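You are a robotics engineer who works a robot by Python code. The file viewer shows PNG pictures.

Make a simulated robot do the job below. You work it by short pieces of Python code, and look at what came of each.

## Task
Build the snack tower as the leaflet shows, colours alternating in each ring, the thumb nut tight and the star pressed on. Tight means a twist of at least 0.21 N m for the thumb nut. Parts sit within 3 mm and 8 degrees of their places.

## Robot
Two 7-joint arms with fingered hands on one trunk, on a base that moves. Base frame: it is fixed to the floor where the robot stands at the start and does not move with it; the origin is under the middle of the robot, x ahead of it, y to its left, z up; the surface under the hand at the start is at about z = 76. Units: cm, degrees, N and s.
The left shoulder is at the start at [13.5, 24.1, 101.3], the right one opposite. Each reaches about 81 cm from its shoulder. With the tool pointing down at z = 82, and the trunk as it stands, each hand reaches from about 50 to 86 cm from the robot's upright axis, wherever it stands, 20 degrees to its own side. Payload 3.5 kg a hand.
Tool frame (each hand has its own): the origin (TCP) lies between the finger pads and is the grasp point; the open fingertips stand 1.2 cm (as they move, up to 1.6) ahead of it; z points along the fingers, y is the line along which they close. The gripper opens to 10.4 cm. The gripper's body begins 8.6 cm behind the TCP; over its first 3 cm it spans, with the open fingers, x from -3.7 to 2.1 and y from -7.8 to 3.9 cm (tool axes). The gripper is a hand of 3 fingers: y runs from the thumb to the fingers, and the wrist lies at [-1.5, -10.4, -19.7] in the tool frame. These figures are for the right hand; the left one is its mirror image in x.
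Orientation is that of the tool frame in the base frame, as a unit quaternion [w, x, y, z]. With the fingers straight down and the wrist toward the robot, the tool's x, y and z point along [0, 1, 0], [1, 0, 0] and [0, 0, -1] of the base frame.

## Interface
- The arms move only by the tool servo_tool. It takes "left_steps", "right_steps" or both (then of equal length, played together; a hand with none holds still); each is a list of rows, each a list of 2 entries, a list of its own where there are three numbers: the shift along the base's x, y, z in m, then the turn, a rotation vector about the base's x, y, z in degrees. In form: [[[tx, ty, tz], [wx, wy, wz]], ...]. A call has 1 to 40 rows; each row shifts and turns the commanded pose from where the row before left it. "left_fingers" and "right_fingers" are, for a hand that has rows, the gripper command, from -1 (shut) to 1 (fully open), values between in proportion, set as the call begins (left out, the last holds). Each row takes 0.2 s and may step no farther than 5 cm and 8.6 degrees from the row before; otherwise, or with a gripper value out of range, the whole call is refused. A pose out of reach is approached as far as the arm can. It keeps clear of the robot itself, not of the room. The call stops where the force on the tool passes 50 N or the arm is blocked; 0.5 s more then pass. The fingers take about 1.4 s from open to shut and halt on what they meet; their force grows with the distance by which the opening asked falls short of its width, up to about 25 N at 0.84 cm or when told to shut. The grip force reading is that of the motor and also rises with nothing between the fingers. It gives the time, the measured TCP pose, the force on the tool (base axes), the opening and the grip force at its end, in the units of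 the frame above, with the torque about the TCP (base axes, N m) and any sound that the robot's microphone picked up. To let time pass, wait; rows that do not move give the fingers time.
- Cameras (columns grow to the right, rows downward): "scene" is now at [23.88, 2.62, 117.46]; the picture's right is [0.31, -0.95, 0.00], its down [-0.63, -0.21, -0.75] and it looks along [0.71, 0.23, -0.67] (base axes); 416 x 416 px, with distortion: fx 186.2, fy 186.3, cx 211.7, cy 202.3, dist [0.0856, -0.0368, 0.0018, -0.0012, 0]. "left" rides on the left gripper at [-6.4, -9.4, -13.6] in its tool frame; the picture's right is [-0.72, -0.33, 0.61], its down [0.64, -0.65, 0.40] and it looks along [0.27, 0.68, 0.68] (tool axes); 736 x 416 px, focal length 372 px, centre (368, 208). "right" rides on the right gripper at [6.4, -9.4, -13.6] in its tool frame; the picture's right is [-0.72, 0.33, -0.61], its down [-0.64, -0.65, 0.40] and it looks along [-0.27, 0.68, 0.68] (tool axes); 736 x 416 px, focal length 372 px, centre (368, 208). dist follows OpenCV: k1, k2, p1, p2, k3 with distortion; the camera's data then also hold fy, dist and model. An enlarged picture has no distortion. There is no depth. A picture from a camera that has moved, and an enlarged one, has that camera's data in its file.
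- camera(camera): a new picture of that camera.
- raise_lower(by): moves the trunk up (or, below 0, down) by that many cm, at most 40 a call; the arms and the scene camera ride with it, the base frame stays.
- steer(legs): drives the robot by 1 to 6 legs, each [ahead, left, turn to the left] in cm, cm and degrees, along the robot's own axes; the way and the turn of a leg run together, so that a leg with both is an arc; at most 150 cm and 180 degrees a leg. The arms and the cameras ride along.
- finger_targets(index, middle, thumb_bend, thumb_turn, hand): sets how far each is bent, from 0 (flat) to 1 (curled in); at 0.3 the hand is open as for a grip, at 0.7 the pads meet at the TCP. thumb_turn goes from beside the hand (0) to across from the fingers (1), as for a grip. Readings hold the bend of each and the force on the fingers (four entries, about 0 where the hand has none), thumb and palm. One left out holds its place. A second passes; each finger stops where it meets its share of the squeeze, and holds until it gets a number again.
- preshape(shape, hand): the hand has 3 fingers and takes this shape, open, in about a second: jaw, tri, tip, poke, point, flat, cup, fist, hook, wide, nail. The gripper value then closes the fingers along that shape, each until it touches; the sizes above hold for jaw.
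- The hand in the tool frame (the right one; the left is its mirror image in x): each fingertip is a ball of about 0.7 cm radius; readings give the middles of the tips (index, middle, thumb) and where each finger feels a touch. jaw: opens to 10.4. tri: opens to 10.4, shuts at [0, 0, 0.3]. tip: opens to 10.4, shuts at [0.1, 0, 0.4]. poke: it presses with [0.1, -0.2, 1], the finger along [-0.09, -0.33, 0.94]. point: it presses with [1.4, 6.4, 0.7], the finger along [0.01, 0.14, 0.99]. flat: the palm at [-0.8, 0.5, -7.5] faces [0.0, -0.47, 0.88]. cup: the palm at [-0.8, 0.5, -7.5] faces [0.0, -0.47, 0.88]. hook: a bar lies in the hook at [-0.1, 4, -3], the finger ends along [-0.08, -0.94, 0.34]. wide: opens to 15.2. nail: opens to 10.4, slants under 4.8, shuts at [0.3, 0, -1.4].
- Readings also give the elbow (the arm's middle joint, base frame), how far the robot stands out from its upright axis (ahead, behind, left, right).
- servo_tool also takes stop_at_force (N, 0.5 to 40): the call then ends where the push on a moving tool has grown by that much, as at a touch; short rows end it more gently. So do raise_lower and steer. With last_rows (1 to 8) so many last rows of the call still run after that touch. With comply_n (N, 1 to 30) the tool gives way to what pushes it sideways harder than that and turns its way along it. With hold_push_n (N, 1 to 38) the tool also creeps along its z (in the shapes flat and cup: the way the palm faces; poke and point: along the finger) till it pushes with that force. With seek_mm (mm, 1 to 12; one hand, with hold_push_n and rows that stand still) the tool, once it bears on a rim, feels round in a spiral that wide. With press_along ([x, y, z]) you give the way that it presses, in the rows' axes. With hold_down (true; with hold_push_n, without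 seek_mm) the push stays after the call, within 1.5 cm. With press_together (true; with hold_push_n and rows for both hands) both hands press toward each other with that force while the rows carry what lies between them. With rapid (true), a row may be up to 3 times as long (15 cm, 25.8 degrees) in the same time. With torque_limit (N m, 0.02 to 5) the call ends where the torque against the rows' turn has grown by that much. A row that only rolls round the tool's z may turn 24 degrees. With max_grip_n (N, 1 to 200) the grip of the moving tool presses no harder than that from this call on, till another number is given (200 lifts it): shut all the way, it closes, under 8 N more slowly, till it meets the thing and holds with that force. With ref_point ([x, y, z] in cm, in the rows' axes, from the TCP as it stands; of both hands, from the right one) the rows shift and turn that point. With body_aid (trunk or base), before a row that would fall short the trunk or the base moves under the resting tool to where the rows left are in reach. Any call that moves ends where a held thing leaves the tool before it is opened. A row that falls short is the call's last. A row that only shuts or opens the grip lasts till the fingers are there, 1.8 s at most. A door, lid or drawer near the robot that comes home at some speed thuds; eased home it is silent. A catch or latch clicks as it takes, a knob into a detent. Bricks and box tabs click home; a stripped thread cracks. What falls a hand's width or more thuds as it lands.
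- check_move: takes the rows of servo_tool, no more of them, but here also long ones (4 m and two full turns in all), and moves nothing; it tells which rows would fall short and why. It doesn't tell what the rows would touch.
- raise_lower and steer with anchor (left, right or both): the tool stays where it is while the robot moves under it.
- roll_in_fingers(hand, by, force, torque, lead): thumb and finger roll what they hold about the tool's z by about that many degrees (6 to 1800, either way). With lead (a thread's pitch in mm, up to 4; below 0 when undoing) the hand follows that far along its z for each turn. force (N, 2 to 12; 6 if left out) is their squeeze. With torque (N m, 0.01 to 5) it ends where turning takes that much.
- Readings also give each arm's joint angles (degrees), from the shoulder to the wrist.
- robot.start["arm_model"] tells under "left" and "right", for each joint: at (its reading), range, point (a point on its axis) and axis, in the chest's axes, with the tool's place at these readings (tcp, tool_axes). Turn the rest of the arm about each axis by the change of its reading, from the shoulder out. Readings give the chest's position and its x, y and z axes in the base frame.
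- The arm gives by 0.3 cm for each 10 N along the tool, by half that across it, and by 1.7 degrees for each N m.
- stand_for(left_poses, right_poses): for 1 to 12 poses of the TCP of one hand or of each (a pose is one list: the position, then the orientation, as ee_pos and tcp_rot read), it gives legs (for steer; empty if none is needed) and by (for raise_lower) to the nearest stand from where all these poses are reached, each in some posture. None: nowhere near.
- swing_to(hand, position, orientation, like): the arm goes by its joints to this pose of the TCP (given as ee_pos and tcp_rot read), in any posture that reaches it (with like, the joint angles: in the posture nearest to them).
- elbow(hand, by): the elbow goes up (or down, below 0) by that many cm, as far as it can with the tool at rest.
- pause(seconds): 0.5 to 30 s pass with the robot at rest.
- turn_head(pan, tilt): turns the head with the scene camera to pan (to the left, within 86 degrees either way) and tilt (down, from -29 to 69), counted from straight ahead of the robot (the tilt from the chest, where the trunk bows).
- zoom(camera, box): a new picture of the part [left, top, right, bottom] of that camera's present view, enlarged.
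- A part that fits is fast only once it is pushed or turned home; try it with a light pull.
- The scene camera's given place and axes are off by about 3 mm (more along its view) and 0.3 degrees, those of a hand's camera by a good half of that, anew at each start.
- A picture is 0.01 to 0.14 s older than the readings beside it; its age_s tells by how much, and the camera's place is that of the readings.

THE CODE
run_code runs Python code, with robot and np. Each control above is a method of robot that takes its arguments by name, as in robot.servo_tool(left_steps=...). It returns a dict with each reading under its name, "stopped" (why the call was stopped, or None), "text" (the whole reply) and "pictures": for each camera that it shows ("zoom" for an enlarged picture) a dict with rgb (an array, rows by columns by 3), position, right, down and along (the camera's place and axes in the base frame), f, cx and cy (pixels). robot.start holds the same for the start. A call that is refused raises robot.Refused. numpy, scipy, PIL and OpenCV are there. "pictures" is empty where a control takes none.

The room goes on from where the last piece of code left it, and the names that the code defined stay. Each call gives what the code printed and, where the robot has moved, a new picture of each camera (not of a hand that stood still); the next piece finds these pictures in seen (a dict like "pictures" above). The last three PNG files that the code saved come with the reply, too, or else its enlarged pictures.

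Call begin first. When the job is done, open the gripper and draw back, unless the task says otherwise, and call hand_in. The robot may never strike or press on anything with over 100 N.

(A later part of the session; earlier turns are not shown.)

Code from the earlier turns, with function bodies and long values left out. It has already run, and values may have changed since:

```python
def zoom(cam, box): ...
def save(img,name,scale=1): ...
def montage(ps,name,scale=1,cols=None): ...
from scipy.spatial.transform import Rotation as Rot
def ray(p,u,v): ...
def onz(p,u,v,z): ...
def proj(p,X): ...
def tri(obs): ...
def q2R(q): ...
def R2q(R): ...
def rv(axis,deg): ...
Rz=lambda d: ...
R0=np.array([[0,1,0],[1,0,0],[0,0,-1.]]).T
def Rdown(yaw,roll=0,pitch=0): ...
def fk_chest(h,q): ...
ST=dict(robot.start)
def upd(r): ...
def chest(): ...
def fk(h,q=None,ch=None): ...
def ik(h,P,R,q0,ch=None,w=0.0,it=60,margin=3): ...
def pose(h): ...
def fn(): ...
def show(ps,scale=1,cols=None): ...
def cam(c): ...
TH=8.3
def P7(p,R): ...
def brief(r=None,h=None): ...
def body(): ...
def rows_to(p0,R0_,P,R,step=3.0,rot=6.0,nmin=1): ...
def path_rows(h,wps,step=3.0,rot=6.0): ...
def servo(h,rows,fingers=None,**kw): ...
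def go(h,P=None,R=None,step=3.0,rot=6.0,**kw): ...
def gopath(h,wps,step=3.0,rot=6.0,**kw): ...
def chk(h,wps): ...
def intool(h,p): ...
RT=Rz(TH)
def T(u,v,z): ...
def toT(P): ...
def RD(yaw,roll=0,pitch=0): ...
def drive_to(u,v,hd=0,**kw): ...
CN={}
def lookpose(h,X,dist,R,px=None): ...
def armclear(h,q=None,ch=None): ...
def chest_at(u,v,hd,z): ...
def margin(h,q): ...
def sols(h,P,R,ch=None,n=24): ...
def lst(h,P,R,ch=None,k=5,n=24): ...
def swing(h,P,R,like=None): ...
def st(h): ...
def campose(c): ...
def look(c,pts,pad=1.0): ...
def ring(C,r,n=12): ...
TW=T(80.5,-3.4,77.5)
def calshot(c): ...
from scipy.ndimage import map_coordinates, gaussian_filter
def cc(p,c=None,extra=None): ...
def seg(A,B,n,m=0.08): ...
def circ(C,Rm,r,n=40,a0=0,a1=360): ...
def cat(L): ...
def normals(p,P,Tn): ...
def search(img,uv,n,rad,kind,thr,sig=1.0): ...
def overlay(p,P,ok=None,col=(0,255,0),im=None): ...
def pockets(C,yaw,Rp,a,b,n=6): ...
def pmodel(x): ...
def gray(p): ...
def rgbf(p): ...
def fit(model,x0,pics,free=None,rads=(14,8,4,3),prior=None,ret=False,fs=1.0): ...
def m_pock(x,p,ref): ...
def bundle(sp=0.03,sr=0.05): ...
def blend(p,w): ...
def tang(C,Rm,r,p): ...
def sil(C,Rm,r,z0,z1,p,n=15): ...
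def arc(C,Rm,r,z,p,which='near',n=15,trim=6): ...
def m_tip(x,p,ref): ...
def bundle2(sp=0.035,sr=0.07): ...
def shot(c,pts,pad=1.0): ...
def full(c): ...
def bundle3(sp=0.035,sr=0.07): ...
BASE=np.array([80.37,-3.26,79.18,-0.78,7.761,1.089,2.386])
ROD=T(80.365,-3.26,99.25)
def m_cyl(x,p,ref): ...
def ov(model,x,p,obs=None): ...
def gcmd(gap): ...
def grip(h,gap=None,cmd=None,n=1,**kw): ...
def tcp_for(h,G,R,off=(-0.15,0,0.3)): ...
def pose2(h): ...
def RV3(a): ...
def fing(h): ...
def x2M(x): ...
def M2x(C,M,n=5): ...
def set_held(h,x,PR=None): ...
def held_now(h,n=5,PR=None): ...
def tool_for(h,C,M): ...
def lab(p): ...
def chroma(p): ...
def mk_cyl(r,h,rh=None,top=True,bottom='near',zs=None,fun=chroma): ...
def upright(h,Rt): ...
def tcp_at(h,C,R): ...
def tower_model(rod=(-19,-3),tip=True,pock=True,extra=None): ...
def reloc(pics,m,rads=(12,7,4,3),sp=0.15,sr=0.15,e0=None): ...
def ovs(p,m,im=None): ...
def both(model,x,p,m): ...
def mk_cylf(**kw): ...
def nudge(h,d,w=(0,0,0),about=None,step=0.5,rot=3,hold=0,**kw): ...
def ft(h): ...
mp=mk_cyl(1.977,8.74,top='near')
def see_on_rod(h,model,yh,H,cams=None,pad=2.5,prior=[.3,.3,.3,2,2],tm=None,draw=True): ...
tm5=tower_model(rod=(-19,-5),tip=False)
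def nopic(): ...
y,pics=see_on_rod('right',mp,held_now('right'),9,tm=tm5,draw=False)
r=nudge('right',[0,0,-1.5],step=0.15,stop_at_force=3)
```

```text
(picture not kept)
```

```python
for k in range(4):
    nudge('right',[0,0,0.25],hold=2)
    y,pics=see_on_rod('right',mp,held_now('right'),9,tm=tm5,draw=False)
    d=toT(ROD)-y[:3]
    nudge('right',[d[0],d[1],0],hold=2)
    r=nudge('right',[0,0,-1.2],step=0.12,stop_at_force=3); ft('right')
    if not r['stopped']: break
nopic()
```

```text
right [ 0.08 -0.04 -0.03  0.01 -0.03 -0.01] {'n': 120, 'inl': 119, 'med': 0.14}
  scene [ 0.03 -0.04  0.02 -0.06  0.02  0.  ] {'n': 257, 'inl': 253, 'med': 0.09}
[80.33 -3.3  96.65 -0.55  0.59] {'n': 129, 'inl': 128, 'med': 0.2} off [-0.03 -0.04 -2.6 ]
right [ 80.64  -2.97 102.51] F [-0.38 -0.55  0.8 ] T [ 0.04 -0.04  0.04] gap 3.34 [6.2, 2.1, 0.0, 0.0, 8.1, 0.0]
at 120 s; pictures: scene, right, v021.png
```

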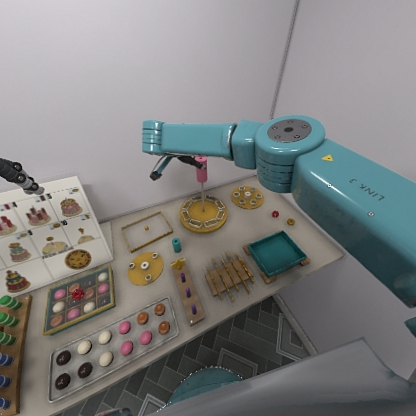

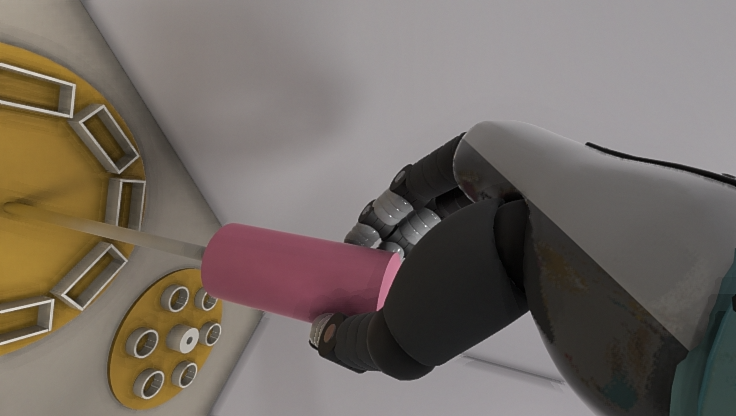

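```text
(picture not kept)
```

```python
nudge('right',[0,0,0],[0.4,-0.5,0],about=T(80.36,-3.26,95.5))
for k in range(4):
    r=nudge('right',[0,0,-4.0],step=0.4,stop_at_force=3.5); ft('right')
    if r['stopped']: break
if not r['stopped']:
    r=nudge('right',[0,0,-3],step=0.15,stop_at_force=2.5); ft('right')
st('right'); print(held_now('right')); nopic()
```

```text
right [80.42 -2.92 98.31] F [ 0.34  0.25 -1.6 ] T [-0.01  0.    0.  ] gap 3.34 [6.5, 2.1, 0.1, 0.1, 8.3, 0.0]
right [80.45 -3.07 94.37] F [-0.4  -1.36  0.1 ] T [-0.   -0.02 -0.02] gap 3.34 [6.1, 2.2, 0.0, 0.0, 8.4, 0.1]
right [80.47 -2.98 90.49] F [-0.11 -0.08 -0.6 ] T [ 0.03 -0.03 -0.01] gap 3.34 [6.1, 2.2, 0.0, 0.1, 8.3, 0.0]
right [80.55 -3.09 86.51] F [-0.34  0.45 -0.3 ] T [ 0.06 -0.03 -0.02] gap 3.12 [6.7, 2.4, 0.0, 0.0, 8.3, 0.0]
STOPPED: stopped in row 7 (right hand): the force on the tool changed by as much as was asked; the commanded pose now lies on the row's line, as far along as the tool got
right [80.48 -3.07 85.59] F [ 1.13 -0.57 -0.3 ] T [-0.04 -0.04 -0.01] gap 3.1 [6.8, 2.9, 0.0, 0.1, 8.2, 0.1]
right T [80.48 -3.07 85.59] rv [-43.5   1.3  -5. ] F [1.2, -0.4, -0.3] gap 3.1 grip 10.0 q [ 74 -17 -99  13  26 -62  40] elb [ 45.8   3.  111.1] wr [ 70.9  10.3 100.9]
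[80.36 -3.25 78.55  0.57 -0.13]
at 133 s; pictures: scene, right, v022.png
```

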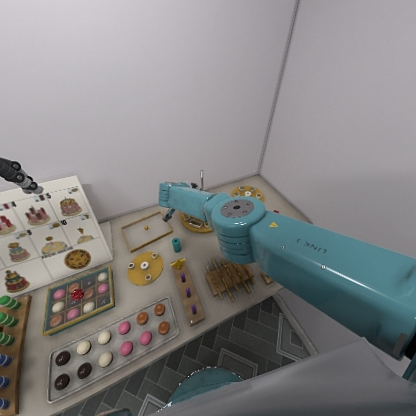

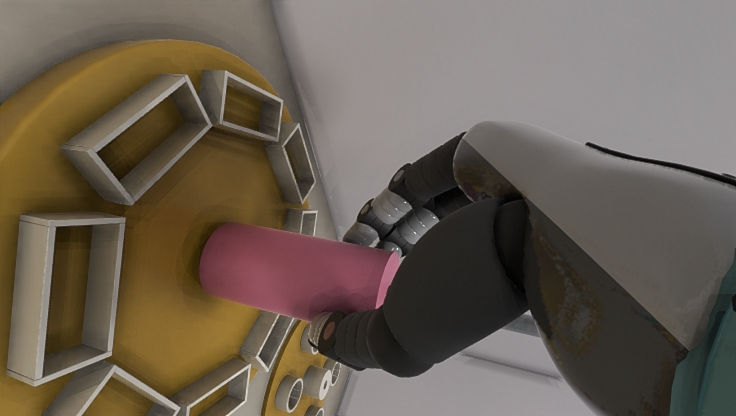

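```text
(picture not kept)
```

```python
r=nudge('right',[0,0,-0.8],step=0.1,stop_at_force=3.5); ft('right'); print(held_now('right'))
grip('right',6.5); 
P,R=pose('right'); 
gopath('right',[(P+T(-0.5,6,6),R),(P+T(-8,8,12),R)],step=1.5); st('right')
pa=shot('right',[TW,TW+[0,0,10]],5); pb=full('right')
tmp=tower_model(rod=(-11,-3))
e,info=reloc([pa,pb],tmp);print(e,info); pa=cc(pa,e)
y,info=fit(mk_cyl(1.977,8.74,top=True),[80.36,-3.26,78.1,0,0],[pa],rads=(14,8,3),prior=[.05,.05,.5,.5,.5]);print(y,info)
show(both(mk_cyl(1.977,8.74),y,pa,tmp))
```

```text
STOPPED: stopped in row 6 (right hand): the force on the tool changed by as much as was asked; the commanded pose now lies on the row's line, as far along as the tool got
right [80.28 -3.15 85.32] F [ 3.79  1.06 -1.4 ] T [0.02 0.02 0.01] gap 3.12 [6.9, 3.2, 0.0, 0.1, 7.5, 0.0]
[80.3  -3.26 78.27  0.54 -0.04]
right T [72.24  4.88 97.41] rv [-43.6   1.3  -4.9] F [-0.4, 1.1, -0.6] gap 6.63 grip 0.1 q [  85   -1  -92   72   28 -104   50] elb [ 48.1  -5.4 115.8] wr [ 62.7  18.3 112.6]
[ 0.06 -0.07 -0.03  0.06  0.07 -0.06] {'n': 251, 'inl': 248, 'med': 0.35}
[80.28 -3.2  77.94 -0.15 -0.09] {'n': 79, 'inl': 78, 'med': 0.12}
at 139 s; pictures: scene, right, v023.png
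```

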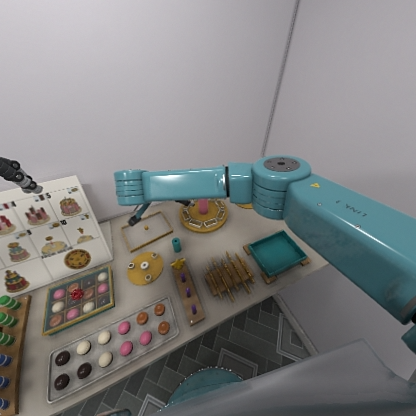

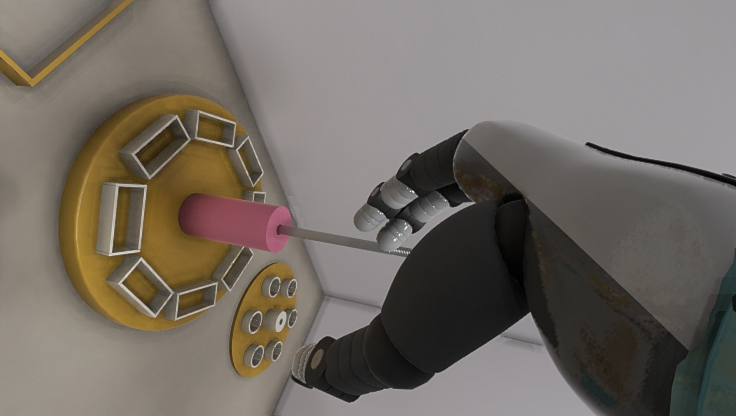

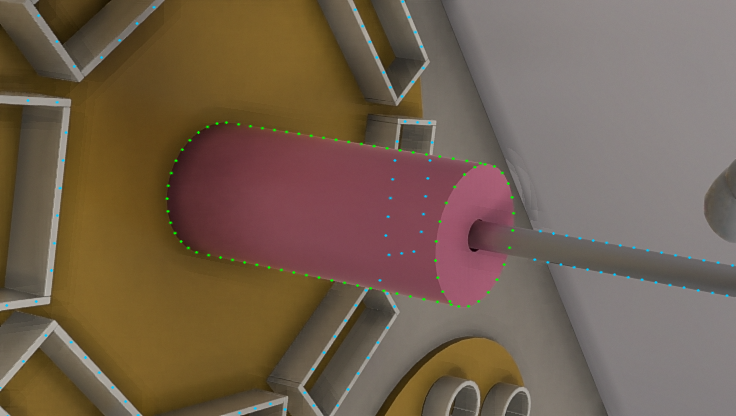

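```python
ZB=77.96
def pocket(k):
    a=BASE[3]+45*k; return T(BASE[0],BASE[1],ZB)+RT@Rz(a)@[BASE[4],0,0],a
opts={4:(0,0),3:(-45,0),2:(-90,0),5:(45,0),6:(-90,40),7:(-45,40),0:(0,40),1:(45,-45)}
alts=[(0,(0,-45)),(5,(-135,40)),(2,(90,-45))]
def best(h,P,R,ch,seeds):
    b=None
    for s in seeds:
        q,e=ik(h,P,R,s,ch,it=40)
        sc=margin(h,q)-100*e
        if b is None or sc>b[0]: b=(sc,q,e)
    return b[1],b[2]
seedsL=[[80,20,-70,70,60,-70,20],[60,20,-40,70,20,-70,40],[90,30,-90,70,90,-60,-20]]
for stand in[(17,6,-20,112),(17,14,-10,112),(17,20,0,112)]:
    ch=chest_at(*stand); print(stand)
    for k,(yaw,roll) in list(opts.items())+alts:
        P=pocket(k)[0]+[0,0,7.2]; q,e=best('left',P,RD(yaw,roll),ch,seedsL)
        print('  ',k,yaw,roll,round(e,1),q.round(0),armclear('left',q,ch)['elb'])
ch=chest_at(17,6,-20,112)
for q in([20,10,0,100,0,-30,0],[35,10,-20,100,0,-50,0],[35,10,-20,105,20,-60,30],[40,15,-30,110,30,-70,30]):
    p,R,pts=fk('right',q,ch); print(q,toT(p),Rot.from_matrix(RT.T@R@R0.T).as_rotvec(degrees=True),toT(pts[3]),toT(pts[5]),'cam',toT(R@CN['right'][1][:,2]))
```

```text
(17, 6, -20, 112)
   4 0 0 0.0 [ 93.  27. -93. 106.  44. -93. 100.] [ 64.   26.2 107.3]
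   3 -45 0 0.0 [ 93.  49. -91. 110.  56. -56.  45.] [ 61.5  37.6 108.1]
   2 -90 0 0.0 [ 88.  43. -80.  75. 106. -60. -46.] [ 62.4  34.9 106.4]
   5 45 0 0.0 [  93.   -0.  -90.   64.   53. -110.  126.] [ 61.1  12.4 107. ]
   6 -90 40 0.0 [ 82.  27. -82.  92.  36. -48.  -6.] [ 62.9  26.8 102.5]
   7 -45 40 0.0 [ 88.   9. -88.  68.  25. -75.  30.] [ 62.3  17.1 104.5]
   0 0 40 1.4 [ 87. -16. -59.  16.  -0. -84.  40.] [ 56.5   5.9 105.7]
   1 45 -45 0.0 [ 40.  12. -26. 100. -17. -81. 104.] [51.1 24.6 86.6]
   0 0 -45 0.0 [ 79.  41. -79.  82.  46. -31.  93.] [ 61.6  34.1 102.4]
   5 -135 40 0.0 [ 82.  37. -80.  89. 103. -41. -92.] [ 62.4  32.2 103.2]
   2 90 -45 0.0 [  44.   -7.  -28.   86.  -52. -112.  130.] [49.1 14.3 87.8]
(17, 14, -10, 112)
   4 0 0 0.0 [ 95.  -4. -94.  74.  47. -85.  92.] [ 58.8  26.  107.7]
   3 -45 0 0.0 [ 95.  18. -93.  86.  60. -55.  43.] [ 60.5  37.4 107.9]
   2 -90 0 0.0 [ 91.   8. -79.  43. 105. -64. -53.] [ 60.   32.3 106.4]
   5 45 0 5.2 [ 96. -20. -96.  45.  56. -93. 122.] [ 55.   18.5 108.5]
   6 -90 40 0.0 [ 86.  -6. -86.  56.  46. -40. -18.] [ 57.5  24.9 103.8]
   7 -45 40 3.3 [ 89. -20. -90.  34.  27. -56.  24.] [ 54.4  18.6 105.3]
   0 0 40 8.7 [ 91. -20. -90.  30.  29. -76.  51.] [ 54.6  18.6 106.3]
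   1 45 -45 0.0 [ 72.   4. -72.  72.   3. -79. 136.] [56.8 31.  97.5]
   0 0 -45 0.0 [ 87.   8. -90.  51.  58. -26.  84.] [ 59.4  32.1 103.8]
   5 -135 40 0.0 [  82.    3.  -74.   58.  100.  -49. -100.] [ 58.5  30.1 101.9]
   2 90 -45 0.0 [  77.  -20.  -73.   41.    3. -109.  166.] [ 53.   19.  100.7]
(17, 20, 0, 112)
   4 0 0 4.8 [ 86. -20. -84.  57.  35. -78.  81.] [ 52.8  31.  104.3]
   3 -45 0 0.0 [ 94. -12. -93.  55.  68. -51.  28.] [ 55.1  35.1 107.6]
   2 -90 0 3.3 [ 94. -20. -89.  16. 117. -57. -64.] [ 53.5  31.  107.9]
   5 45 0 13.8 [ 93. -20. -92.  56.  48. -82. 125.] [ 53.4  31.  107.2]
   6 -90 40 6.5 [ 87. -20. -94.  44.  50. -25. -19.] [ 52.9  31.  104.6]
   7 -45 40 12.4 [  91.  -20. -102.   47.   28.  -44.   36.] [ 53.2  31.1 105.8]
   0 0 40 16.7 [  95.  -20. -103.   46.   37.  -66.   63.] [ 53.5  31.1 107.6]
   1 45 -45 1.9 [ 83. -20. -90.  42.  17. -61. 142.] [ 52.3  31.  102.9]
   0 0 -45 3.8 [ 86. -20. -90.  24.  67. -19.  71.] [ 52.7  31.  103.9]
   5 -135 40 3.3 [  88.  -20.  -90.   35.  122.  -40. -115.] [ 53.  31. 105.]
   2 90 -45 7.7 [ 81. -20. -87.  55.  17. -98. 169.] [ 52.   31.  101.8]
[20, 10, 0, 100, 0, -30, 0] [ 67.73 -43.7   80.4 ] [-17.02 -38.8  -16.88] [ 22.43 -27.15  82.59] [ 48.26 -36.18  88.49] cam [ 0.79 -0.61 -0.01]
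[35, 10, -20, 100, 0, -50, 0] [ 74.53 -31.1   84.65] [-17.42 -31.19  -0.06] [ 29.5  -28.7   85.18] [ 55.4  -27.74  95.76] cam [ 0.91 -0.4  -0.13]
[35, 10, -20, 105, 20, -60, 30] [ 72.45 -21.93  85.68] [ 24.57 -23.56 -13.56] [ 29.5  -28.7   85.18] [ 54.39 -27.03  97.87] cam [ 0.87 -0.21 -0.45]
[40, 15, -30, 110, 30, -70, 30] [ 68.43 -15.7   85.81] [ 22.79 -13.56  -0.91] [ 30.54 -31.36  86.74] [ 53.76 -23.97 100.53] cam [ 0.83 -0.03 -0.56]
at 139 s; pictures: none, as the robot has not moved
```

```python
ch=chest_at(17,4,-20,112)
for q in([15,5,-20,138,0,0,0],[15,5,20,138,0,0,0],[20,5,20,138,0,-60,0],[20,5,20,138,0,60,0],[20,5,20,138,60,-60,0],[20,5,20,138,-60,-60,0],[30,5,20,138,0,-50,60],[30,5,20,138,0,-50,-60]):
    p,R,pts=fk('right',q,ch); print(q,toT(p),Rot.from_matrix(RT.T@R@R0.T).as_rotvec(degrees=True).round(0),toT(pts[3]),toT(pts[5]),'cam',toT(R@CN['right'][1][:,2]))
```

```text
[15, 5, -20, 138, 0, 0, 0] [ 58.57 -20.11 114.93] [  -4. -102.    5.] [ 21.12 -24.86  81.65] [ 41.49 -23.   100.76] cam [ 0.52 -0.19  0.83]
[15, 5, 20, 138, 0, 0, 0] [ 49.85 -46.68 117.43] [-39. -99. -25.] [ 20.44 -26.7   81.82] [ 35.9  -38.11 102.17] cam [ 0.22 -0.47  0.86]
[20, 5, 20, 138, 0, -60, 0] [ 54.09 -51.53  99.6 ] [-19. -48. -37.] [ 22.86 -27.58  82.31] [ 36.59 -38.36 104.19] cam [ 0.56 -0.82  0.1 ]
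[20, 5, 20, 138, 0, 60, 0] [ 32.71 -32.15 125.33] [ -59. -160.   -2.] [ 22.86 -27.58  82.31] [ 36.59 -38.36 104.19] cam [-0.58  0.18  0.79]
[20, 5, 20, 138, 60, -60, 0] [ 57.96 -31.8  105.35] [ 31. -59.  -2.] [ 22.86 -27.58  82.31] [ 36.59 -38.36 104.19] cam [ 0.98 -0.14  0.16]
[20, 5, 20, 138, -60, -60, 0] [ 36.14 -60.72 105.14] [-70. -26. -67.] [ 22.86 -27.58  82.31] [ 36.59 -38.36 104.19] cam [-0.17 -0.88  0.45]
[30, 5, 20, 138, 0, -50, 60] [ 55.98 -49.72 114.38] [ 38. -84. -53.] [ 27.54 -29.28  83.96] [ 37.47 -38.68 108.38] cam [ 0.56 -0.82  0.11]
[30, 5, 20, 138, 0, -50, -60] [ 52.63 -54.8  111.72] [-77. -39. -14.] [ 27.54 -29.28  83.96] [ 37.47 -38.68 108.38] cam [ 0.61 -0.56  0.56]
at 139 s; pictures: none, as the robot has not moved
```

```python
go('right',T(60,2,112),RD(-5,-45))
QPARK=[5,8,-20,138,0,25,0]
p,R,pts=fk('right',QPARK); print(toT(p),toT(pts[3]),toT(pts[5]))
swing('right',p,R,QPARK); st('right')
go('left',T(58,40,120),RD(-20)); 
drive_to(17,36,5)
r=upd(robot.raise_lower(by=-9)); st('left'); st('right'); body()
upd(robot.turn_head(pan=45,tilt=45))
```

```text
[ 51.34   4.63 128.53] [19.74 -7.35 92.43] [ 41.02  -1.22 109.55]
Traceback (most recent call last):
  File "code48", line 5, in <module>
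    swing('right',p,R,QPARK); st('right')
    ~~~~~^^^^^^^^^^^^^^^^^^^
  File "code15", line 6, in swing
    r=upd(robot.swing_to(**kw))
          ~~~~~~~~~~~~~~^^^^^^
Refused: it found no way there; nothing moved
at 141 s; pictures: scene, right
```

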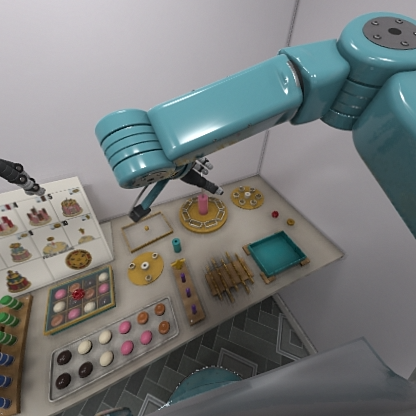

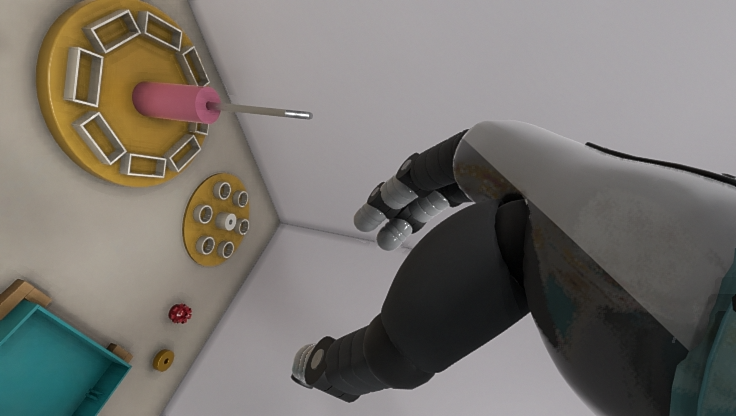

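```python
QPARK=[12,15,-20,135,0,10,0]
p,R,pts=fk('right',QPARK); print(toT(p),toT(pts[3]),toT(pts[5]))
r=chk('right',[(p,R)]); print(r['text'])
for q in(QPARK,[20,18,-20,130,0,-10,0],[30,20,-25,125,0,-30,0]):
    p,R,pts=fk('right',q)
    try:
        swing('right',p,R,q); print('ok',q); break
    except robot.Refused as e: print(q,e)
st('right'); body()
```

```text
[ 57.51   5.19 125.63] [ 22.66 -11.54  93.51] [ 43.21  -3.16 110.57]
right hand would fall short: row 1 (row 1: joint 4 at its end (1 is at the shoulder); short by 8.8 cm and 74.0 degrees; another posture of the arm reaches the last pose; with body_aid the robot looks for a place from which the rows are in reach)
right fingertips at the last pose, as now bent (base frame): [[54.9, 14.7, 129.2], [55.4, 13.1, 129.8], [58.0, 12.9, 122.0]]
[12, 15, -20, 135, 0, 10, 0] it found no way there; nothing moved
[20, 18, -20, 130, 0, -10, 0] it found no way there; nothing moved
[30, 20, -25, 125, 0, -30, 0] it found no way there; nothing moved
right T [ 60.04   2.15 111.92] rv [-44.8   1.8  -4.6] F [0.2, -0.5, -0.7] gap 6.63 grip 0.1 q [ 117   10 -102  110   66 -115   70] elb [ 45.9 -11.1 132.8] wr [ 50.7  15.8 127. ]
t 140.8 base [13.08, 23.05, -1.4] chest [17.33, 22.95, 122.71] [0.9935, -0.0255, -0.1111] trunk [-31.5, 43.9] out [53.0, 24.0, 57.6, 32.6]
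at 141 s; pictures: scene
```

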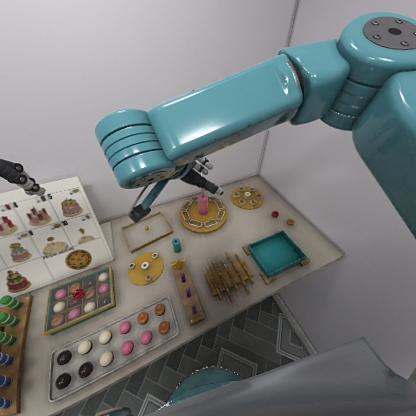

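```python
def jpath(h,qs,n=4):
    q0=np.array(ST[h+'_joint angles'],float); out=[]
    for qg in qs:
        for t in np.linspace(0,1,n+1)[1:]: out.append(q0+(np.array(qg)-q0)*t)
        q0=np.array(qg,float)
    return out
QPARK=[8,12,-20,136,0,15,0]
for q in jpath('right',[QPARK],5):
    p,R,pts=fk('right',q); print(q.round(0),toT(p),toT(pts[3]),toT(pts[5]))
def jmove(h,qs,n=4):
    for q in jpath(h,qs,n):
        p,R,pts=fk(h,q); r=swing(h,p,R,q)
        if r['stopped']: break
    st(h)
```

```text
[ 96.  10. -85. 115.  53. -89.  56.] [ 58.75  18.55 104.94] [ 47.62 -11.59 122.27] [ 48.21  16.31 124.55]
[ 74.  11. -69. 120.  40. -63.  42.] [ 56.21  29.95 110.03] [ 45.59 -11.62 111.8 ] [ 47.21  14.02 122.91]
[ 52.  11. -53. 125.  26. -37.  28.] [ 57.36  29.37 120.11] [ 39.99 -11.26 102.64] [ 47.04   9.51 120.04]
[ 30.  12. -36. 131.  13. -11.  14.] [ 59.09  18.27 125.98] [ 31.43 -10.56  96.01] [ 45.89   3.74 115.24]
[  8.  12. -20. 136.   0.  15.   0.] [ 55.58   5.22 125.81] [20.93 -9.67 92.87] [ 42.15  -2.25 109.55]
at 141 s; pictures: none, as the robot has not moved
```

```python
go('left',T(60,62,122),RD(-10)); st('left')
go('right',T(60,-4,116),RD(-5,-30))
jmove('right',[QPARK],6); body()
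```

```text
left T [ 60.1   62.1  121.93] rv [ -0.2  -0.1 -10.4] F [0.0, -0.5, 0.0] gap 10.34 grip 0.1 q [104  97 -56 111  96 -94  15] elb [ 30.5  73.7 123.3] wr [ 50.1  65.5 141.5]
right T [ 55.85   5.3  124.86] rv [   2.1 -111.1   18.5] F [0.6, 0.0, 1.1] gap 6.63 grip 0.0 q [  96   46 -122  136  -87  -91  108] elb [ 37.4 -27.4 120.2] wr [ 42.3  -2.4 108.7]
t 153.5 base [13.08, 23.05, -1.4] chest [17.49, 22.96, 122.2] [0.993, -0.0255, -0.1154] trunk [-31.4, 44.0] out [44.6, 24.0, 60.2, 51.3]
at 154 s; pictures: scene, right, left
```

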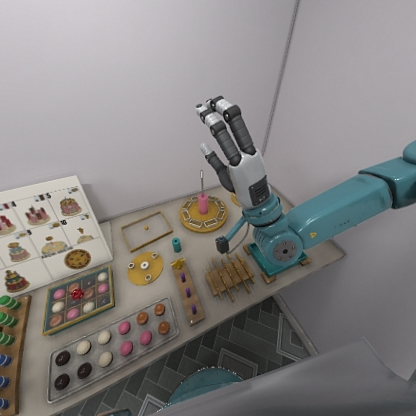

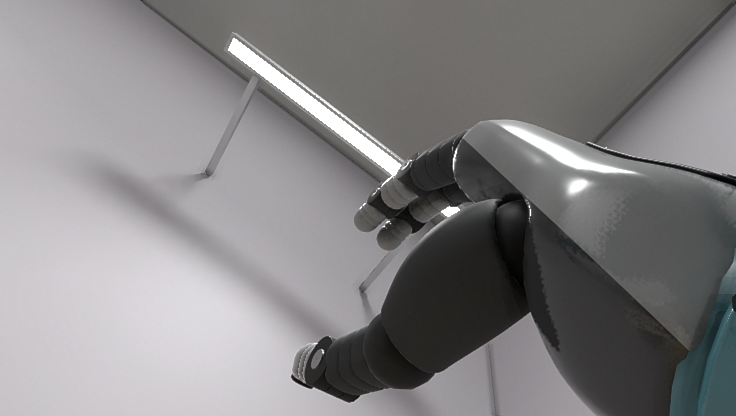

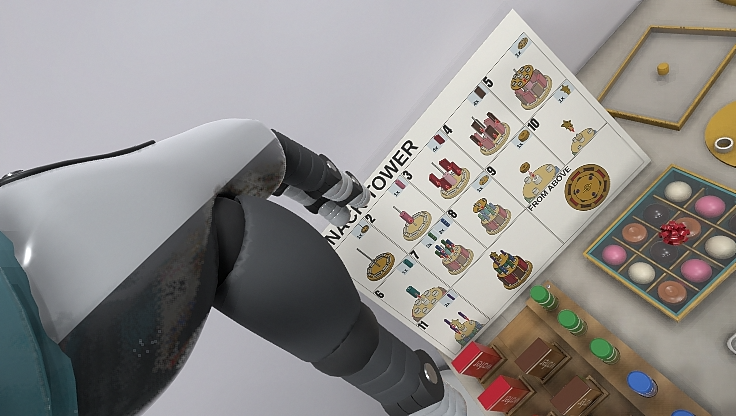

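```python
for k in range(3):
    r=upd(robot.elbow(hand='right',by=-12)); print(r['stopped']); st('right'); 
body()
```

```text
None
right T [ 55.8    5.3  124.89] rv [   2.2 -111.2   18.5] F [-0.3, -0.1, 0.0] gap 6.63 grip 0.2 q [ 56  51 -78 136 -96 -62 108] elb [ 31.1 -28.1 108.4] wr [ 42.3  -2.4 108.7]
None
right T [ 55.83   5.33 124.88] rv [   1.9 -111.3   18.5] F [0.2, 0.3, 0.0] gap 6.63 grip 0.0 q [  20   33  -37  136 -117  -30  122] elb [ 24.2 -19.9  96.8] wr [ 42.3  -2.2 108.6]
None
right T [ 55.82   5.35 124.89] rv [   2.1 -111.1   18.4] F [0.0, 0.3, 0.7] gap 6.63 grip 0.1 q [  11   19  -25  136 -150  -17  152] elb [ 21.8 -13.2  93.1] wr [ 42.3  -2.2 108.6]
t 157.4 base [13.08, 23.05, -1.4] chest [17.51, 23.1, 121.95] [0.9929, -0.0255, -0.1162] trunk [-31.4, 44.0] out [44.6, 24.0, 60.2, 39.6]
at 157 s; pictures: scene
```

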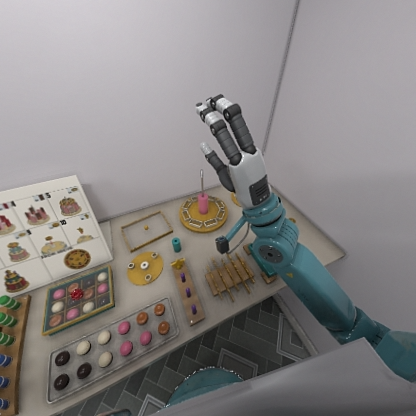

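```python
go('left',T(56,42,122),RD(-20)); 
drive_to(17,34,5)
r=upd(robot.raise_lower(by=-9)); st('left'); st('right'); body()
upd(robot.turn_head(pan=45,tilt=45))
RK=T(52,72,82)
R=RD(0,-10); P=lookpose('left',RK,38,R,(540,200)); print(toT(P)); q,e=ik('left',P,R,ST['left_joint angles']); print(q,e,armclear('left',q))
```

```text
base now (table) [17.55 34.13] 4.6
left T [ 50.2   64.51 113.12] rv [ 0.2  0.3 -5.1] F [-0.6, 0.6, -0.8] gap 10.34 grip 0.1 q [ 100   69  -31  137  101 -110   56] elb [ 34.   87.6 114.9] wr [ 40.  67. 133.]
right T [ 59.24  28.71 115.9 ] rv [  16.5 -111.1   27.9] F [0.1, 0.8, 0.0] gap 6.63 grip 0.1 q [  26   39  -43  142 -110  -36  112] elb [37.8 -5.6 89.3] wr [48.  18.2 99.9]
t 163.3 base [12.43, 36.3, 12.9] chest [19.02, 37.97, 113.15] [0.9553, 0.222, -0.1954] trunk [-22.4, 53.0] out [44.5, 24.0, 59.1, 48.9]
[42.56 84.29 99.42]
[ 95.46 129.93 -75.11 125.06 114.17 -60.99  -8.44] 0.014856247781570069 {'elb': array([  5.2,  82.2, 115.1]), 'wr': array([ 32.1,  89.2, 118.6]), 'wall': np.float64(118.4), 'back': np.float64(57.6)}
at 165 s; pictures: scene, right, left
```

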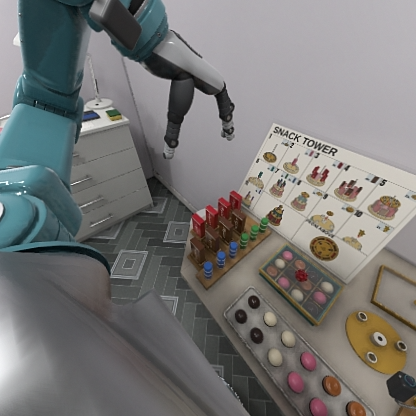

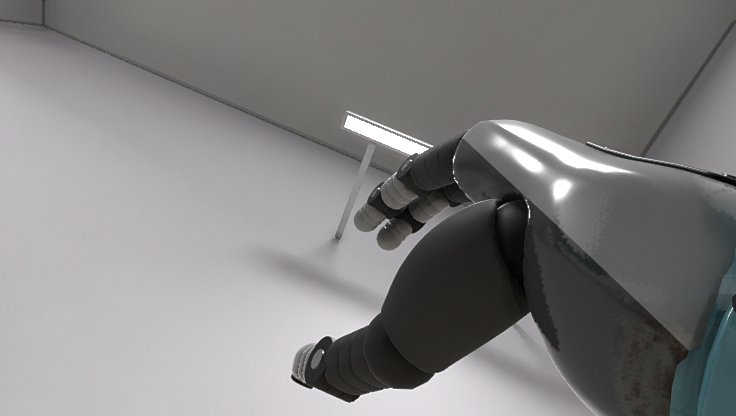

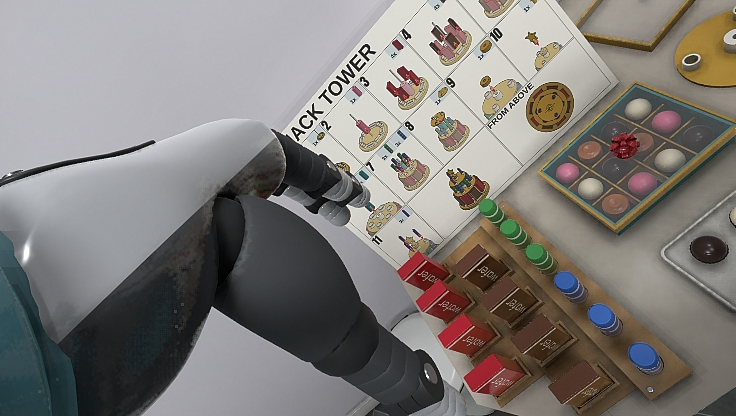

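```python
p=full('left')
W0=[toT(onz(p,u,v,85)) for u,v in[(410,265),(431,296),(455,332),(483,371),(470,259),(499,293),(531,333),(572,381)]]
print(np.array(W0))
R0s=[toT(onz(p,u,v,83)) for u,v in[(487,207),(509,228),(535,253),(565,281),(600,314),(642,355)]]; print(np.array(R0s))
RK=T(*np.mean(W0,0))-[0,0,3]
rkp=[T(*w)+[0,0,dz] for w in W0+R0s for dz in(0,-8)]
RV_=[shot('scene',rkp,2.5)]
for R,d in[(RD(-5,0),36),(RD(-35,-15),36)]:
    P=lookpose('left',RK,d,R,(545,200)); print(toT(P))
    go('left',P+[0,0,3],R); st('left'); RV_.append(shot('left',rkp,2))
show(RV_[1:])
```

```text
[[69.43 71.23 85.  ]
 [63.81 71.21 85.  ]
 [58.31 71.23 85.  ]
 [53.15 71.06 85.  ]
 [64.   64.39 85.  ]
 [58.42 64.37 85.  ]
 [53.09 64.51 85.  ]
 [47.7  64.47 85.  ]]
[[69.15 58.42 83.  ]
 [64.7  58.41 83.  ]
 [60.1  58.41 83.  ]
 [55.59 58.35 83.  ]
 [51.08 58.31 83.  ]
 [46.44 58.36 83.  ]]
[51.11 77.72 99.67]
left T [ 51.13  77.71 102.62] rv [-0.  -0.2 -5.2] F [0.2, -0.7, 0.3] gap 10.34 grip 0.0 q [ 81 112 -52 132  99 -63  16] elb [ 14.3  86.9 117.4] wr [ 40.9  80.1 122.5]
[59.5  83.57 96.67]
left T [59.46 83.57 99.86] rv [-14.7   4.5 -34.7] F [0.6, -0.3, 0.6] gap 10.34 grip 0.0 q [ 80  82 -54  82 119 -84 -34] elb [ 28.5  88.8 111.8] wr [ 54.9  95.  118.5]
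at 168 s; pictures: scene, left, v024.png
```

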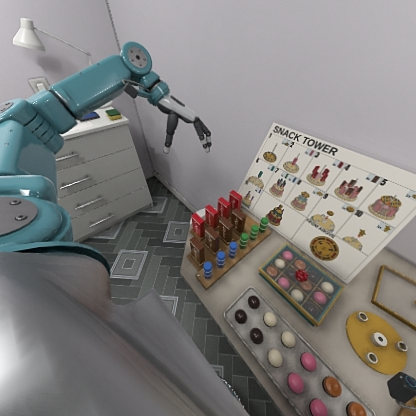

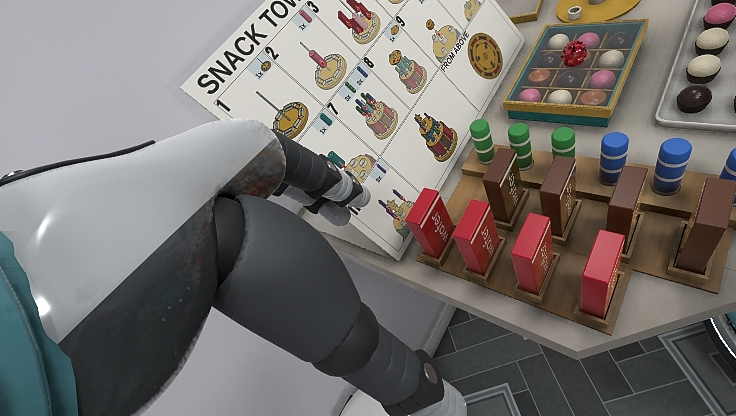

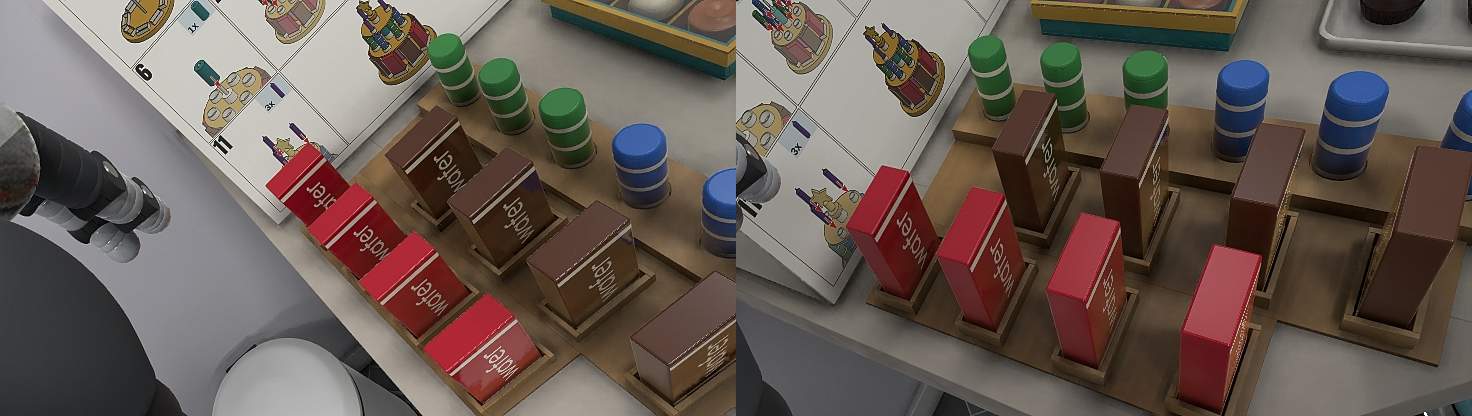

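```python
BOXE=[(ax,s1,s2) for ax in range(3) for s1 in(-1,1) for s2 in(-1,1)]
def box_edges(C,M,d,p,Cr,Mr,zr=(0,1),ns=(5,10,16),bottom=True,inner=True,top=True):
    """C: bottom centre. returns silhouette edges and inner edges"""
    d=np.array(d); c=Mr.T@(p['position']-Cr)-[0,0,d[2]/2]; S=[];N=[]
    for ax,s1,s2 in BOXE:
        a1,a2=[i for i in range(3) if i!=ax]
        v1=s1*c[a1]>d[a1]/2+0.3; v2=s2*c[a2]>d[a2]/2+0.3
        if not(v1 or v2): continue
        if ax!=2 and s2<0 and not bottom: continue
        if ax!=2 and s2>0 and not top: continue
        A=np.zeros(3);A[a1]=s1*d[a1]/2;A[a2]=s2*d[a2]/2;B=A.copy();A[ax]=-d[ax]/2;B[ax]=d[ax]/2
        if ax==2: A[2]=-d[2]/2+zr[0]*d[2];B[2]=-d[2]/2+zr[1]*d[2]
        e=seg(C+M@(A+[0,0,d[2]/2]),C+M@(B+[0,0,d[2]/2]),ns[ax],0.12 if ax==0 else 0.07)
        (N if v1 and v2 else S).append(e)
    return S,(N if inner else [])
def mk_box(d=None,**kw):
    def m(x,p,ref):
        C,M=x2M(x[:6]); Cr,Mr=x2M(ref[:6]); S,N=box_edges(C,M,x[6:9] if d is None else d,p,Cr,Mr,**kw)
        L=[(*cat(S),lab,'edge',1.5)]
        if N: L.append((*cat(N),lab,'edge',1.0))
        return L
    return m
mbf=mk_box(bottom=False,zr=(0.4,1))
def coarse(model,x,pics,grid):
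    """best start among x+grid by edge strength"""
    bst=None
    for p in pics:
        if '_gm' not in p:
            L=gaussian_filter(lab(p),(1.5,1.5,0)); gy,gx=np.gradient(L,axis=(0,1)); p['_gm']=(gx,gy)
    for g in grid:
        y=np.array(x,float); y[:len(g)]+=g; sc=0
        for p in pics:
            for P,Tn,*_ in model(y,p,np.array(x,float)):
                uv,n=normals(p,P,Tn); i=np.clip(uv[:,1].round().astype(int),0,p['rgb'].shape[0]-1); j=np.clip(uv[:,0].round().astype(int),0,p['rgb'].shape[1]-1)
                gx,gy=p['_gm']; v=np.linalg.norm(gx[i,j]*n[:,:1]+gy[i,j]*n[:,1:],axis=1); sc+=np.minimum(v,5).sum()
        if bst is None or sc>bst[0]: bst=(sc,y)
    return bst[1]
def grid3(a,b,c,s): return [np.array([i,j,k]) for i in np.arange(-a,a+1e-6,s) for j in np.arange(-b,b+1e-6,s) for k in np.arange(-c,c+1e-6,s)]
WF=[]; ims=[p['rgb'].copy() for p in RV_[1:]]
for w in W0:
    x=np.r_[w[0],w[1],76.5,0,0,0,1.7,4.3,8.5]
    x=coarse(mbf,x,RV_[1:],grid3(.4,.4,.4,.2))
    x,info=fit(mbf,x,RV_[1:],free=[0,1,2,5,6,7],rads=(6,4,3)); print(x,info); WF.append(x)
    for p,im in zip(RV_[1:],ims): overlay(p,np.vstack([m[0] for m in mbf(x,p,x)]),im=im)
show(ims)
```

```text
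[69.6  71.41 76.32  0.    0.   -0.1   1.65  4.33  8.5 ] {'n': 111, 'inl': 111, 'med': 0.09}
[64.11 71.39 76.31  0.    0.   -0.31  1.67  4.34  8.5 ] {'n': 104, 'inl': 104, 'med': 0.11}
[58.62 71.38 76.3   0.    0.    0.84  1.75  4.33  8.5 ] {'n': 113, 'inl': 105, 'med': 0.25}
[53.15 71.36 76.31  0.    0.    0.25  1.75  4.34  8.5 ] {'n': 125, 'inl': 123, 'med': 0.18}
[64.11 64.65 76.31  0.    0.    0.48  1.73  4.31  8.5 ] {'n': 132, 'inl': 125, 'med': 0.36}
[58.65 64.62 76.31  0.    0.    0.54  1.75  4.34  8.5 ] {'n': 130, 'inl': 114, 'med': 0.35}
[53.18 64.61 76.3   0.    0.    0.15  1.74  4.35  8.5 ] {'n': 132, 'inl': 126, 'med': 0.33}
Traceback (most recent call last):
  File "code55", line 44, in <module>
    x,info=fit(mbf,x,RV_[1:],free=[0,1,2,5,6,7],rads=(6,4,3)); print(x,info); WF.append(x)
           ~~~^^^^^^^^^^^^^^^^^^^^^^^^^^^^^^^^^^^^^^^^^^^^^^^
  File "code21", line 23, in fit
    s=least_squares(res,x[free],loss='cauchy',f_scale=max(fs,rad/5),x_scale='jac',diff_step=None)
  File "code21", line 20, in res
    for (P,Tn,_,_,_),(tg,n,ok) in zip(model(z,p,xr),g): o.append(((proj(p,P)-tg)*n).sum(1)[ok])
                                                                   ~~~~~~~~~^~~
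ValueError: operands could not be broadcast together with shapes (57,2) (47,2)
at 168 s; pictures: none, as the robot has not moved
```

```python
def box_edges(C,M,d,p,Cr,Mr,zr=(0,1),ns=(5,10,16),bottom=True,inner=True,top=True,dr=(1.76,4.35,8.5)):
    d=np.array(d); c=Mr.T@(p['position']-Cr)-[0,0,dr[2]/2]; S=[];N=[]
    for ax,s1,s2 in BOXE:
        a1,a2=[i for i in range(3) if i!=ax]
        v1=s1*c[a1]>dr[a1]/2+0.3; v2=s2*c[a2]>dr[a2]/2+0.3
        if not(v1 or v2): continue
        if ax!=2 and s2<0 and not bottom: continue
        if ax!=2 and s2>0 and not top: continue
        A=np.zeros(3);A[a1]=s1*d[a1]/2;A[a2]=s2*d[a2]/2;B=A.copy();A[ax]=-d[ax]/2;B[ax]=d[ax]/2
        if ax==2: A[2]=-d[2]/2+zr[0]*d[2];B[2]=-d[2]/2+zr[1]*d[2]
        e=seg(C+M@(A+[0,0,d[2]/2]),C+M@(B+[0,0,d[2]/2]),ns[ax],0.12 if ax==0 else 0.07)
        (N if v1 and v2 else S).append(e)
    return S,(N if inner else [])
WD=np.array([1.75,4.34,8.5])
RED=[np.array([u,71.38,76.31,0,0,0.]) for u in(53.15,58.62,64.11,69.6)]
BRN=[np.array([u,64.62,76.31,0,0,0.]) for u in(47.7,53.18,58.65,64.11)]
def right_v(u,v,hd):
    x,y,h=ST['robot x, y, heading']; _,_,pts=fk('right'); P=np.vstack([pts,pose('right')[0]])
    loc=(P-[x,y,0])@Rz(h); return ((loc@Rz(hd).T)[:,1]+v).min()
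_drive=drive_to
def drive_to(u,v,hd=0,**kw):
    x,y,h=ST['robot x, y, heading']; h0=h-TH
    m=min(right_v(u,v,a) for a in np.linspace(h0,hd,5))
    assert m>-33.0,('right arm too near the wall',m)
    return _drive(u,v,hd,**kw)
r=upd(robot.elbow(hand='right',by=-12)); st('right'); body(); print(right_v(17,5,-20),right_v(17,5,0))
go('left',T(56,72,102),RD(0)); 
drive_to(17,19,5); st('left')
grip('left',3.2)
Rg=RD(0); G=T(*RED[0][:3])+[0,0,8.5-1.7]; go('left',tcp_for('left',G,Rg)+[0,0,5],Rg); st('left')
z=shot('left',[G+[0,0,1.7],G-[0,0,6]],3)
mw=mk_box(WD,bottom=False,zr=(0.25,1))
y=coarse(mw,RED[0],[z],grid3(.4,.4,0,.1)); y,info,ob=fit(mw,y,[z],rads=(8,5,3),prior=[.3,.3,.03,1,1,2],ret=True); print(y,info)
show(ov(mw,y,z,ob[0]))
```

```text
right T [ 59.29  28.7  115.83] rv [  16.5 -110.9   27.9] F [-0.4, 0.2, -0.1] gap 6.63 grip 0.1 q [  11   20  -25  142 -148  -16  147] elb [31.6  2.1 83.8] wr [48.1 18.2 99.7]
t 169.7 base [12.44, 36.3, 12.9] chest [19.17, 37.97, 112.94] [0.955, 0.2219, -0.1969] trunk [-22.4, 53.0] out [53.9, 24.0, 62.8, 40.0]
-29.9468746497409 -28.03210811004771
base now (table) [16.93 19.08] 5.1
left T [ 55.45  56.99 101.9 ] rv [-0.1 -0.1 -0. ] F [0.3, -0.2, -0.1] gap 10.34 grip 0.0 q [ 80  92 -47 136  82 -76  41] elb [ 22.8  74.  114.1] wr [ 44.9  58.5 121.7]
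left T [53.18 71.24 88.43] rv [-0.2 -0.1 -0. ] F [-0.1, -1.1, 0.4] gap 3.32 grip 0.0 q [ 66 108 -73 118  86 -34   9] elb [ 16.4  72.7 117.2] wr [ 42.9  73.  108.1]
[53.34 71.33 75.95  0.29 -0.14  1.46] {'n': 57, 'inl': 55, 'med': 0.19}
at 177 s; pictures: scene, right, left, v025.png
```

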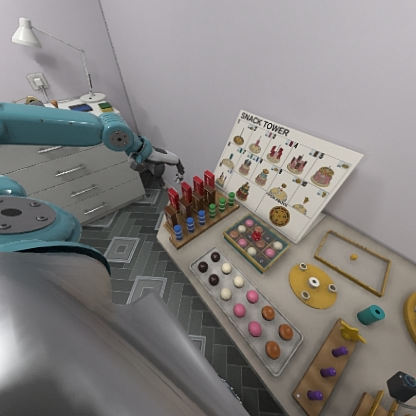

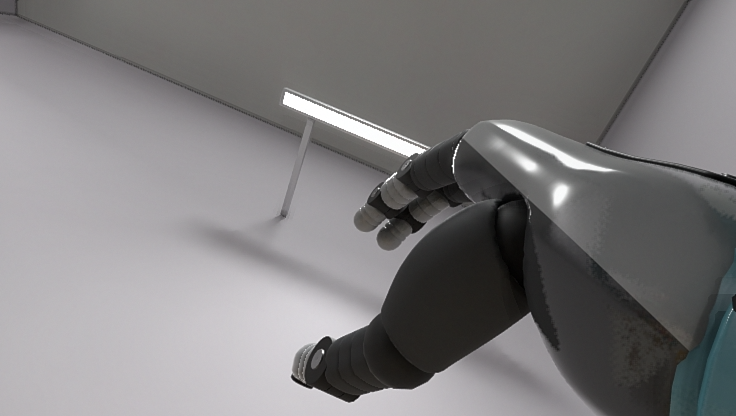

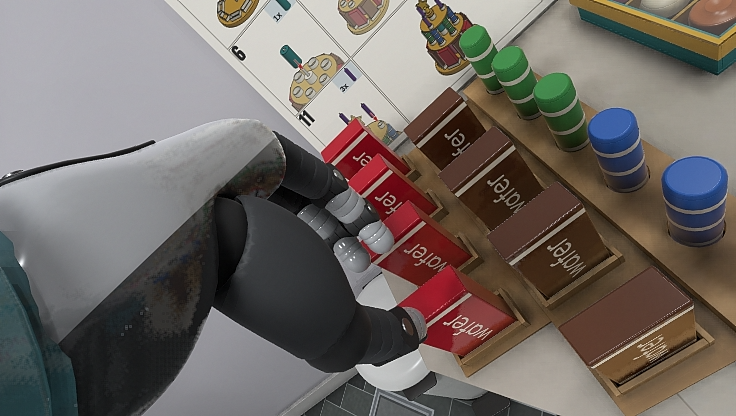

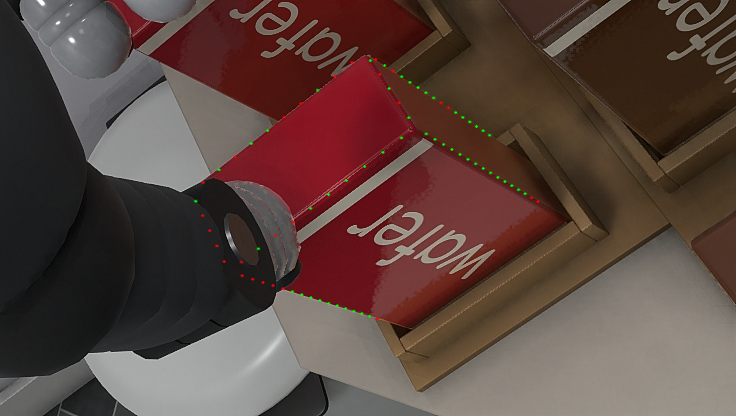

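```python
def rbox(C,M,d,r,p,Cr,Mr,zr=(0,1),ns=(5,10,16),bottom=True,top=True,dr=(1.8,4.4,8.5)):
    d=np.array(d); dc=d-2*r; c=Mr.T@(p['position']-Cr)-[0,0,dr[2]/2]; S=[]; cl=M.T@(p['position']-C)-[0,0,d[2]/2]
    for ax,s1,s2 in BOXE:
        a1,a2=[i for i in range(3) if i!=ax]
        v1=s1*c[a1]>dr[a1]/2; v2=s2*c[a2]>dr[a2]/2
        if v1==v2: continue
        if ax!=2 and s2<0 and not bottom: continue
        if ax!=2 and s2>0 and not top: continue
        A=np.zeros(3);A[a1]=s1*dc[a1]/2;A[a2]=s2*dc[a2]/2
        t=np.zeros(3);t[ax]=1; n=np.cross(t,cl-A); n/=np.linalg.norm(n)
        if n[a1]*s1+n[a2]*s2<0: n=-n
        A=A+r*n; B=A.copy();A[ax]=-dc[ax]/2;B[ax]=dc[ax]/2
        if ax==2: A[2]=-dc[2]/2+zr[0]*dc[2];B[2]=-dc[2]/2+zr[1]*dc[2]
        S.append(seg(C+M@(A+[0,0,d[2]/2]),C+M@(B+[0,0,d[2]/2]),ns[ax],0.1 if ax==0 else 0.05))
    return cat(S)
def mk_rbox(d=None,r=None,thr=1.2,**kw):
    def m(x,p,ref):
        C,M=x2M(x[:6]); Cr,Mr=x2M(ref[:6])
        return [(*rbox(C,M,x[6:9] if d is None else d,x[9] if r is None else r,p,Cr,Mr,**kw),lab,'edge',thr)]
    return m
mr=mk_rbox(bottom=False,zr=(0.3,1))
def m_all(x,p,ref):
    L=[]
    for k in range(7): L+=mr(np.r_[x[4+3*k:6+3*k],x[3],0,0,x[6+3*k],x[0],x[1],8.5,x[2]],p,np.r_[ref[4+3*k:6+3*k],ref[3],0,0,0])
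    return L
x=np.r_[1.8,4.4,0.1,76.33,np.concatenate([[w[0],w[1],0] for w in WF])]
x,info=fit(m_all,x,RV_[1:],rads=(4,3,2)); print(np.round(x[:4],3).tolist(),x[4:].reshape(7,3),info)
for d,r_ in(([1.8,4.4,8.5],0.15),(np.r_[x[0],x[1],8.5],x[2])):
    mw=mk_rbox(d,r_,bottom=False,zr=(0.25,1))
    y,info,ob=fit(mw,RED[0],[z],rads=(12,8,5,3),prior=[.3,.3,.3,1,1,2],ret=True); print(y,info)
show(ov(mw,y,z,ob[0]))
```

```text
[1.77, 4.353, 0.086, 76.339] [[69.58 71.42  0.82]
 [64.1  71.39  0.37]
 [58.63 71.37  0.4 ]
 [53.16 71.36  0.31]
 [64.14 64.63  0.5 ]
 [58.66 64.6   0.49]
 [53.19 64.59  0.27]] {'n': 561, 'inl': 559, 'med': 0.13}
[53.21 71.27 76.18  0.09 -0.01  0.08] {'n': 43, 'inl': 42, 'med': 0.09}
[53.19 71.25 76.18  0.06  0.06  0.05] {'n': 42, 'inl': 42, 'med': 0.1}
at 177 s; pictures: v026.png
```

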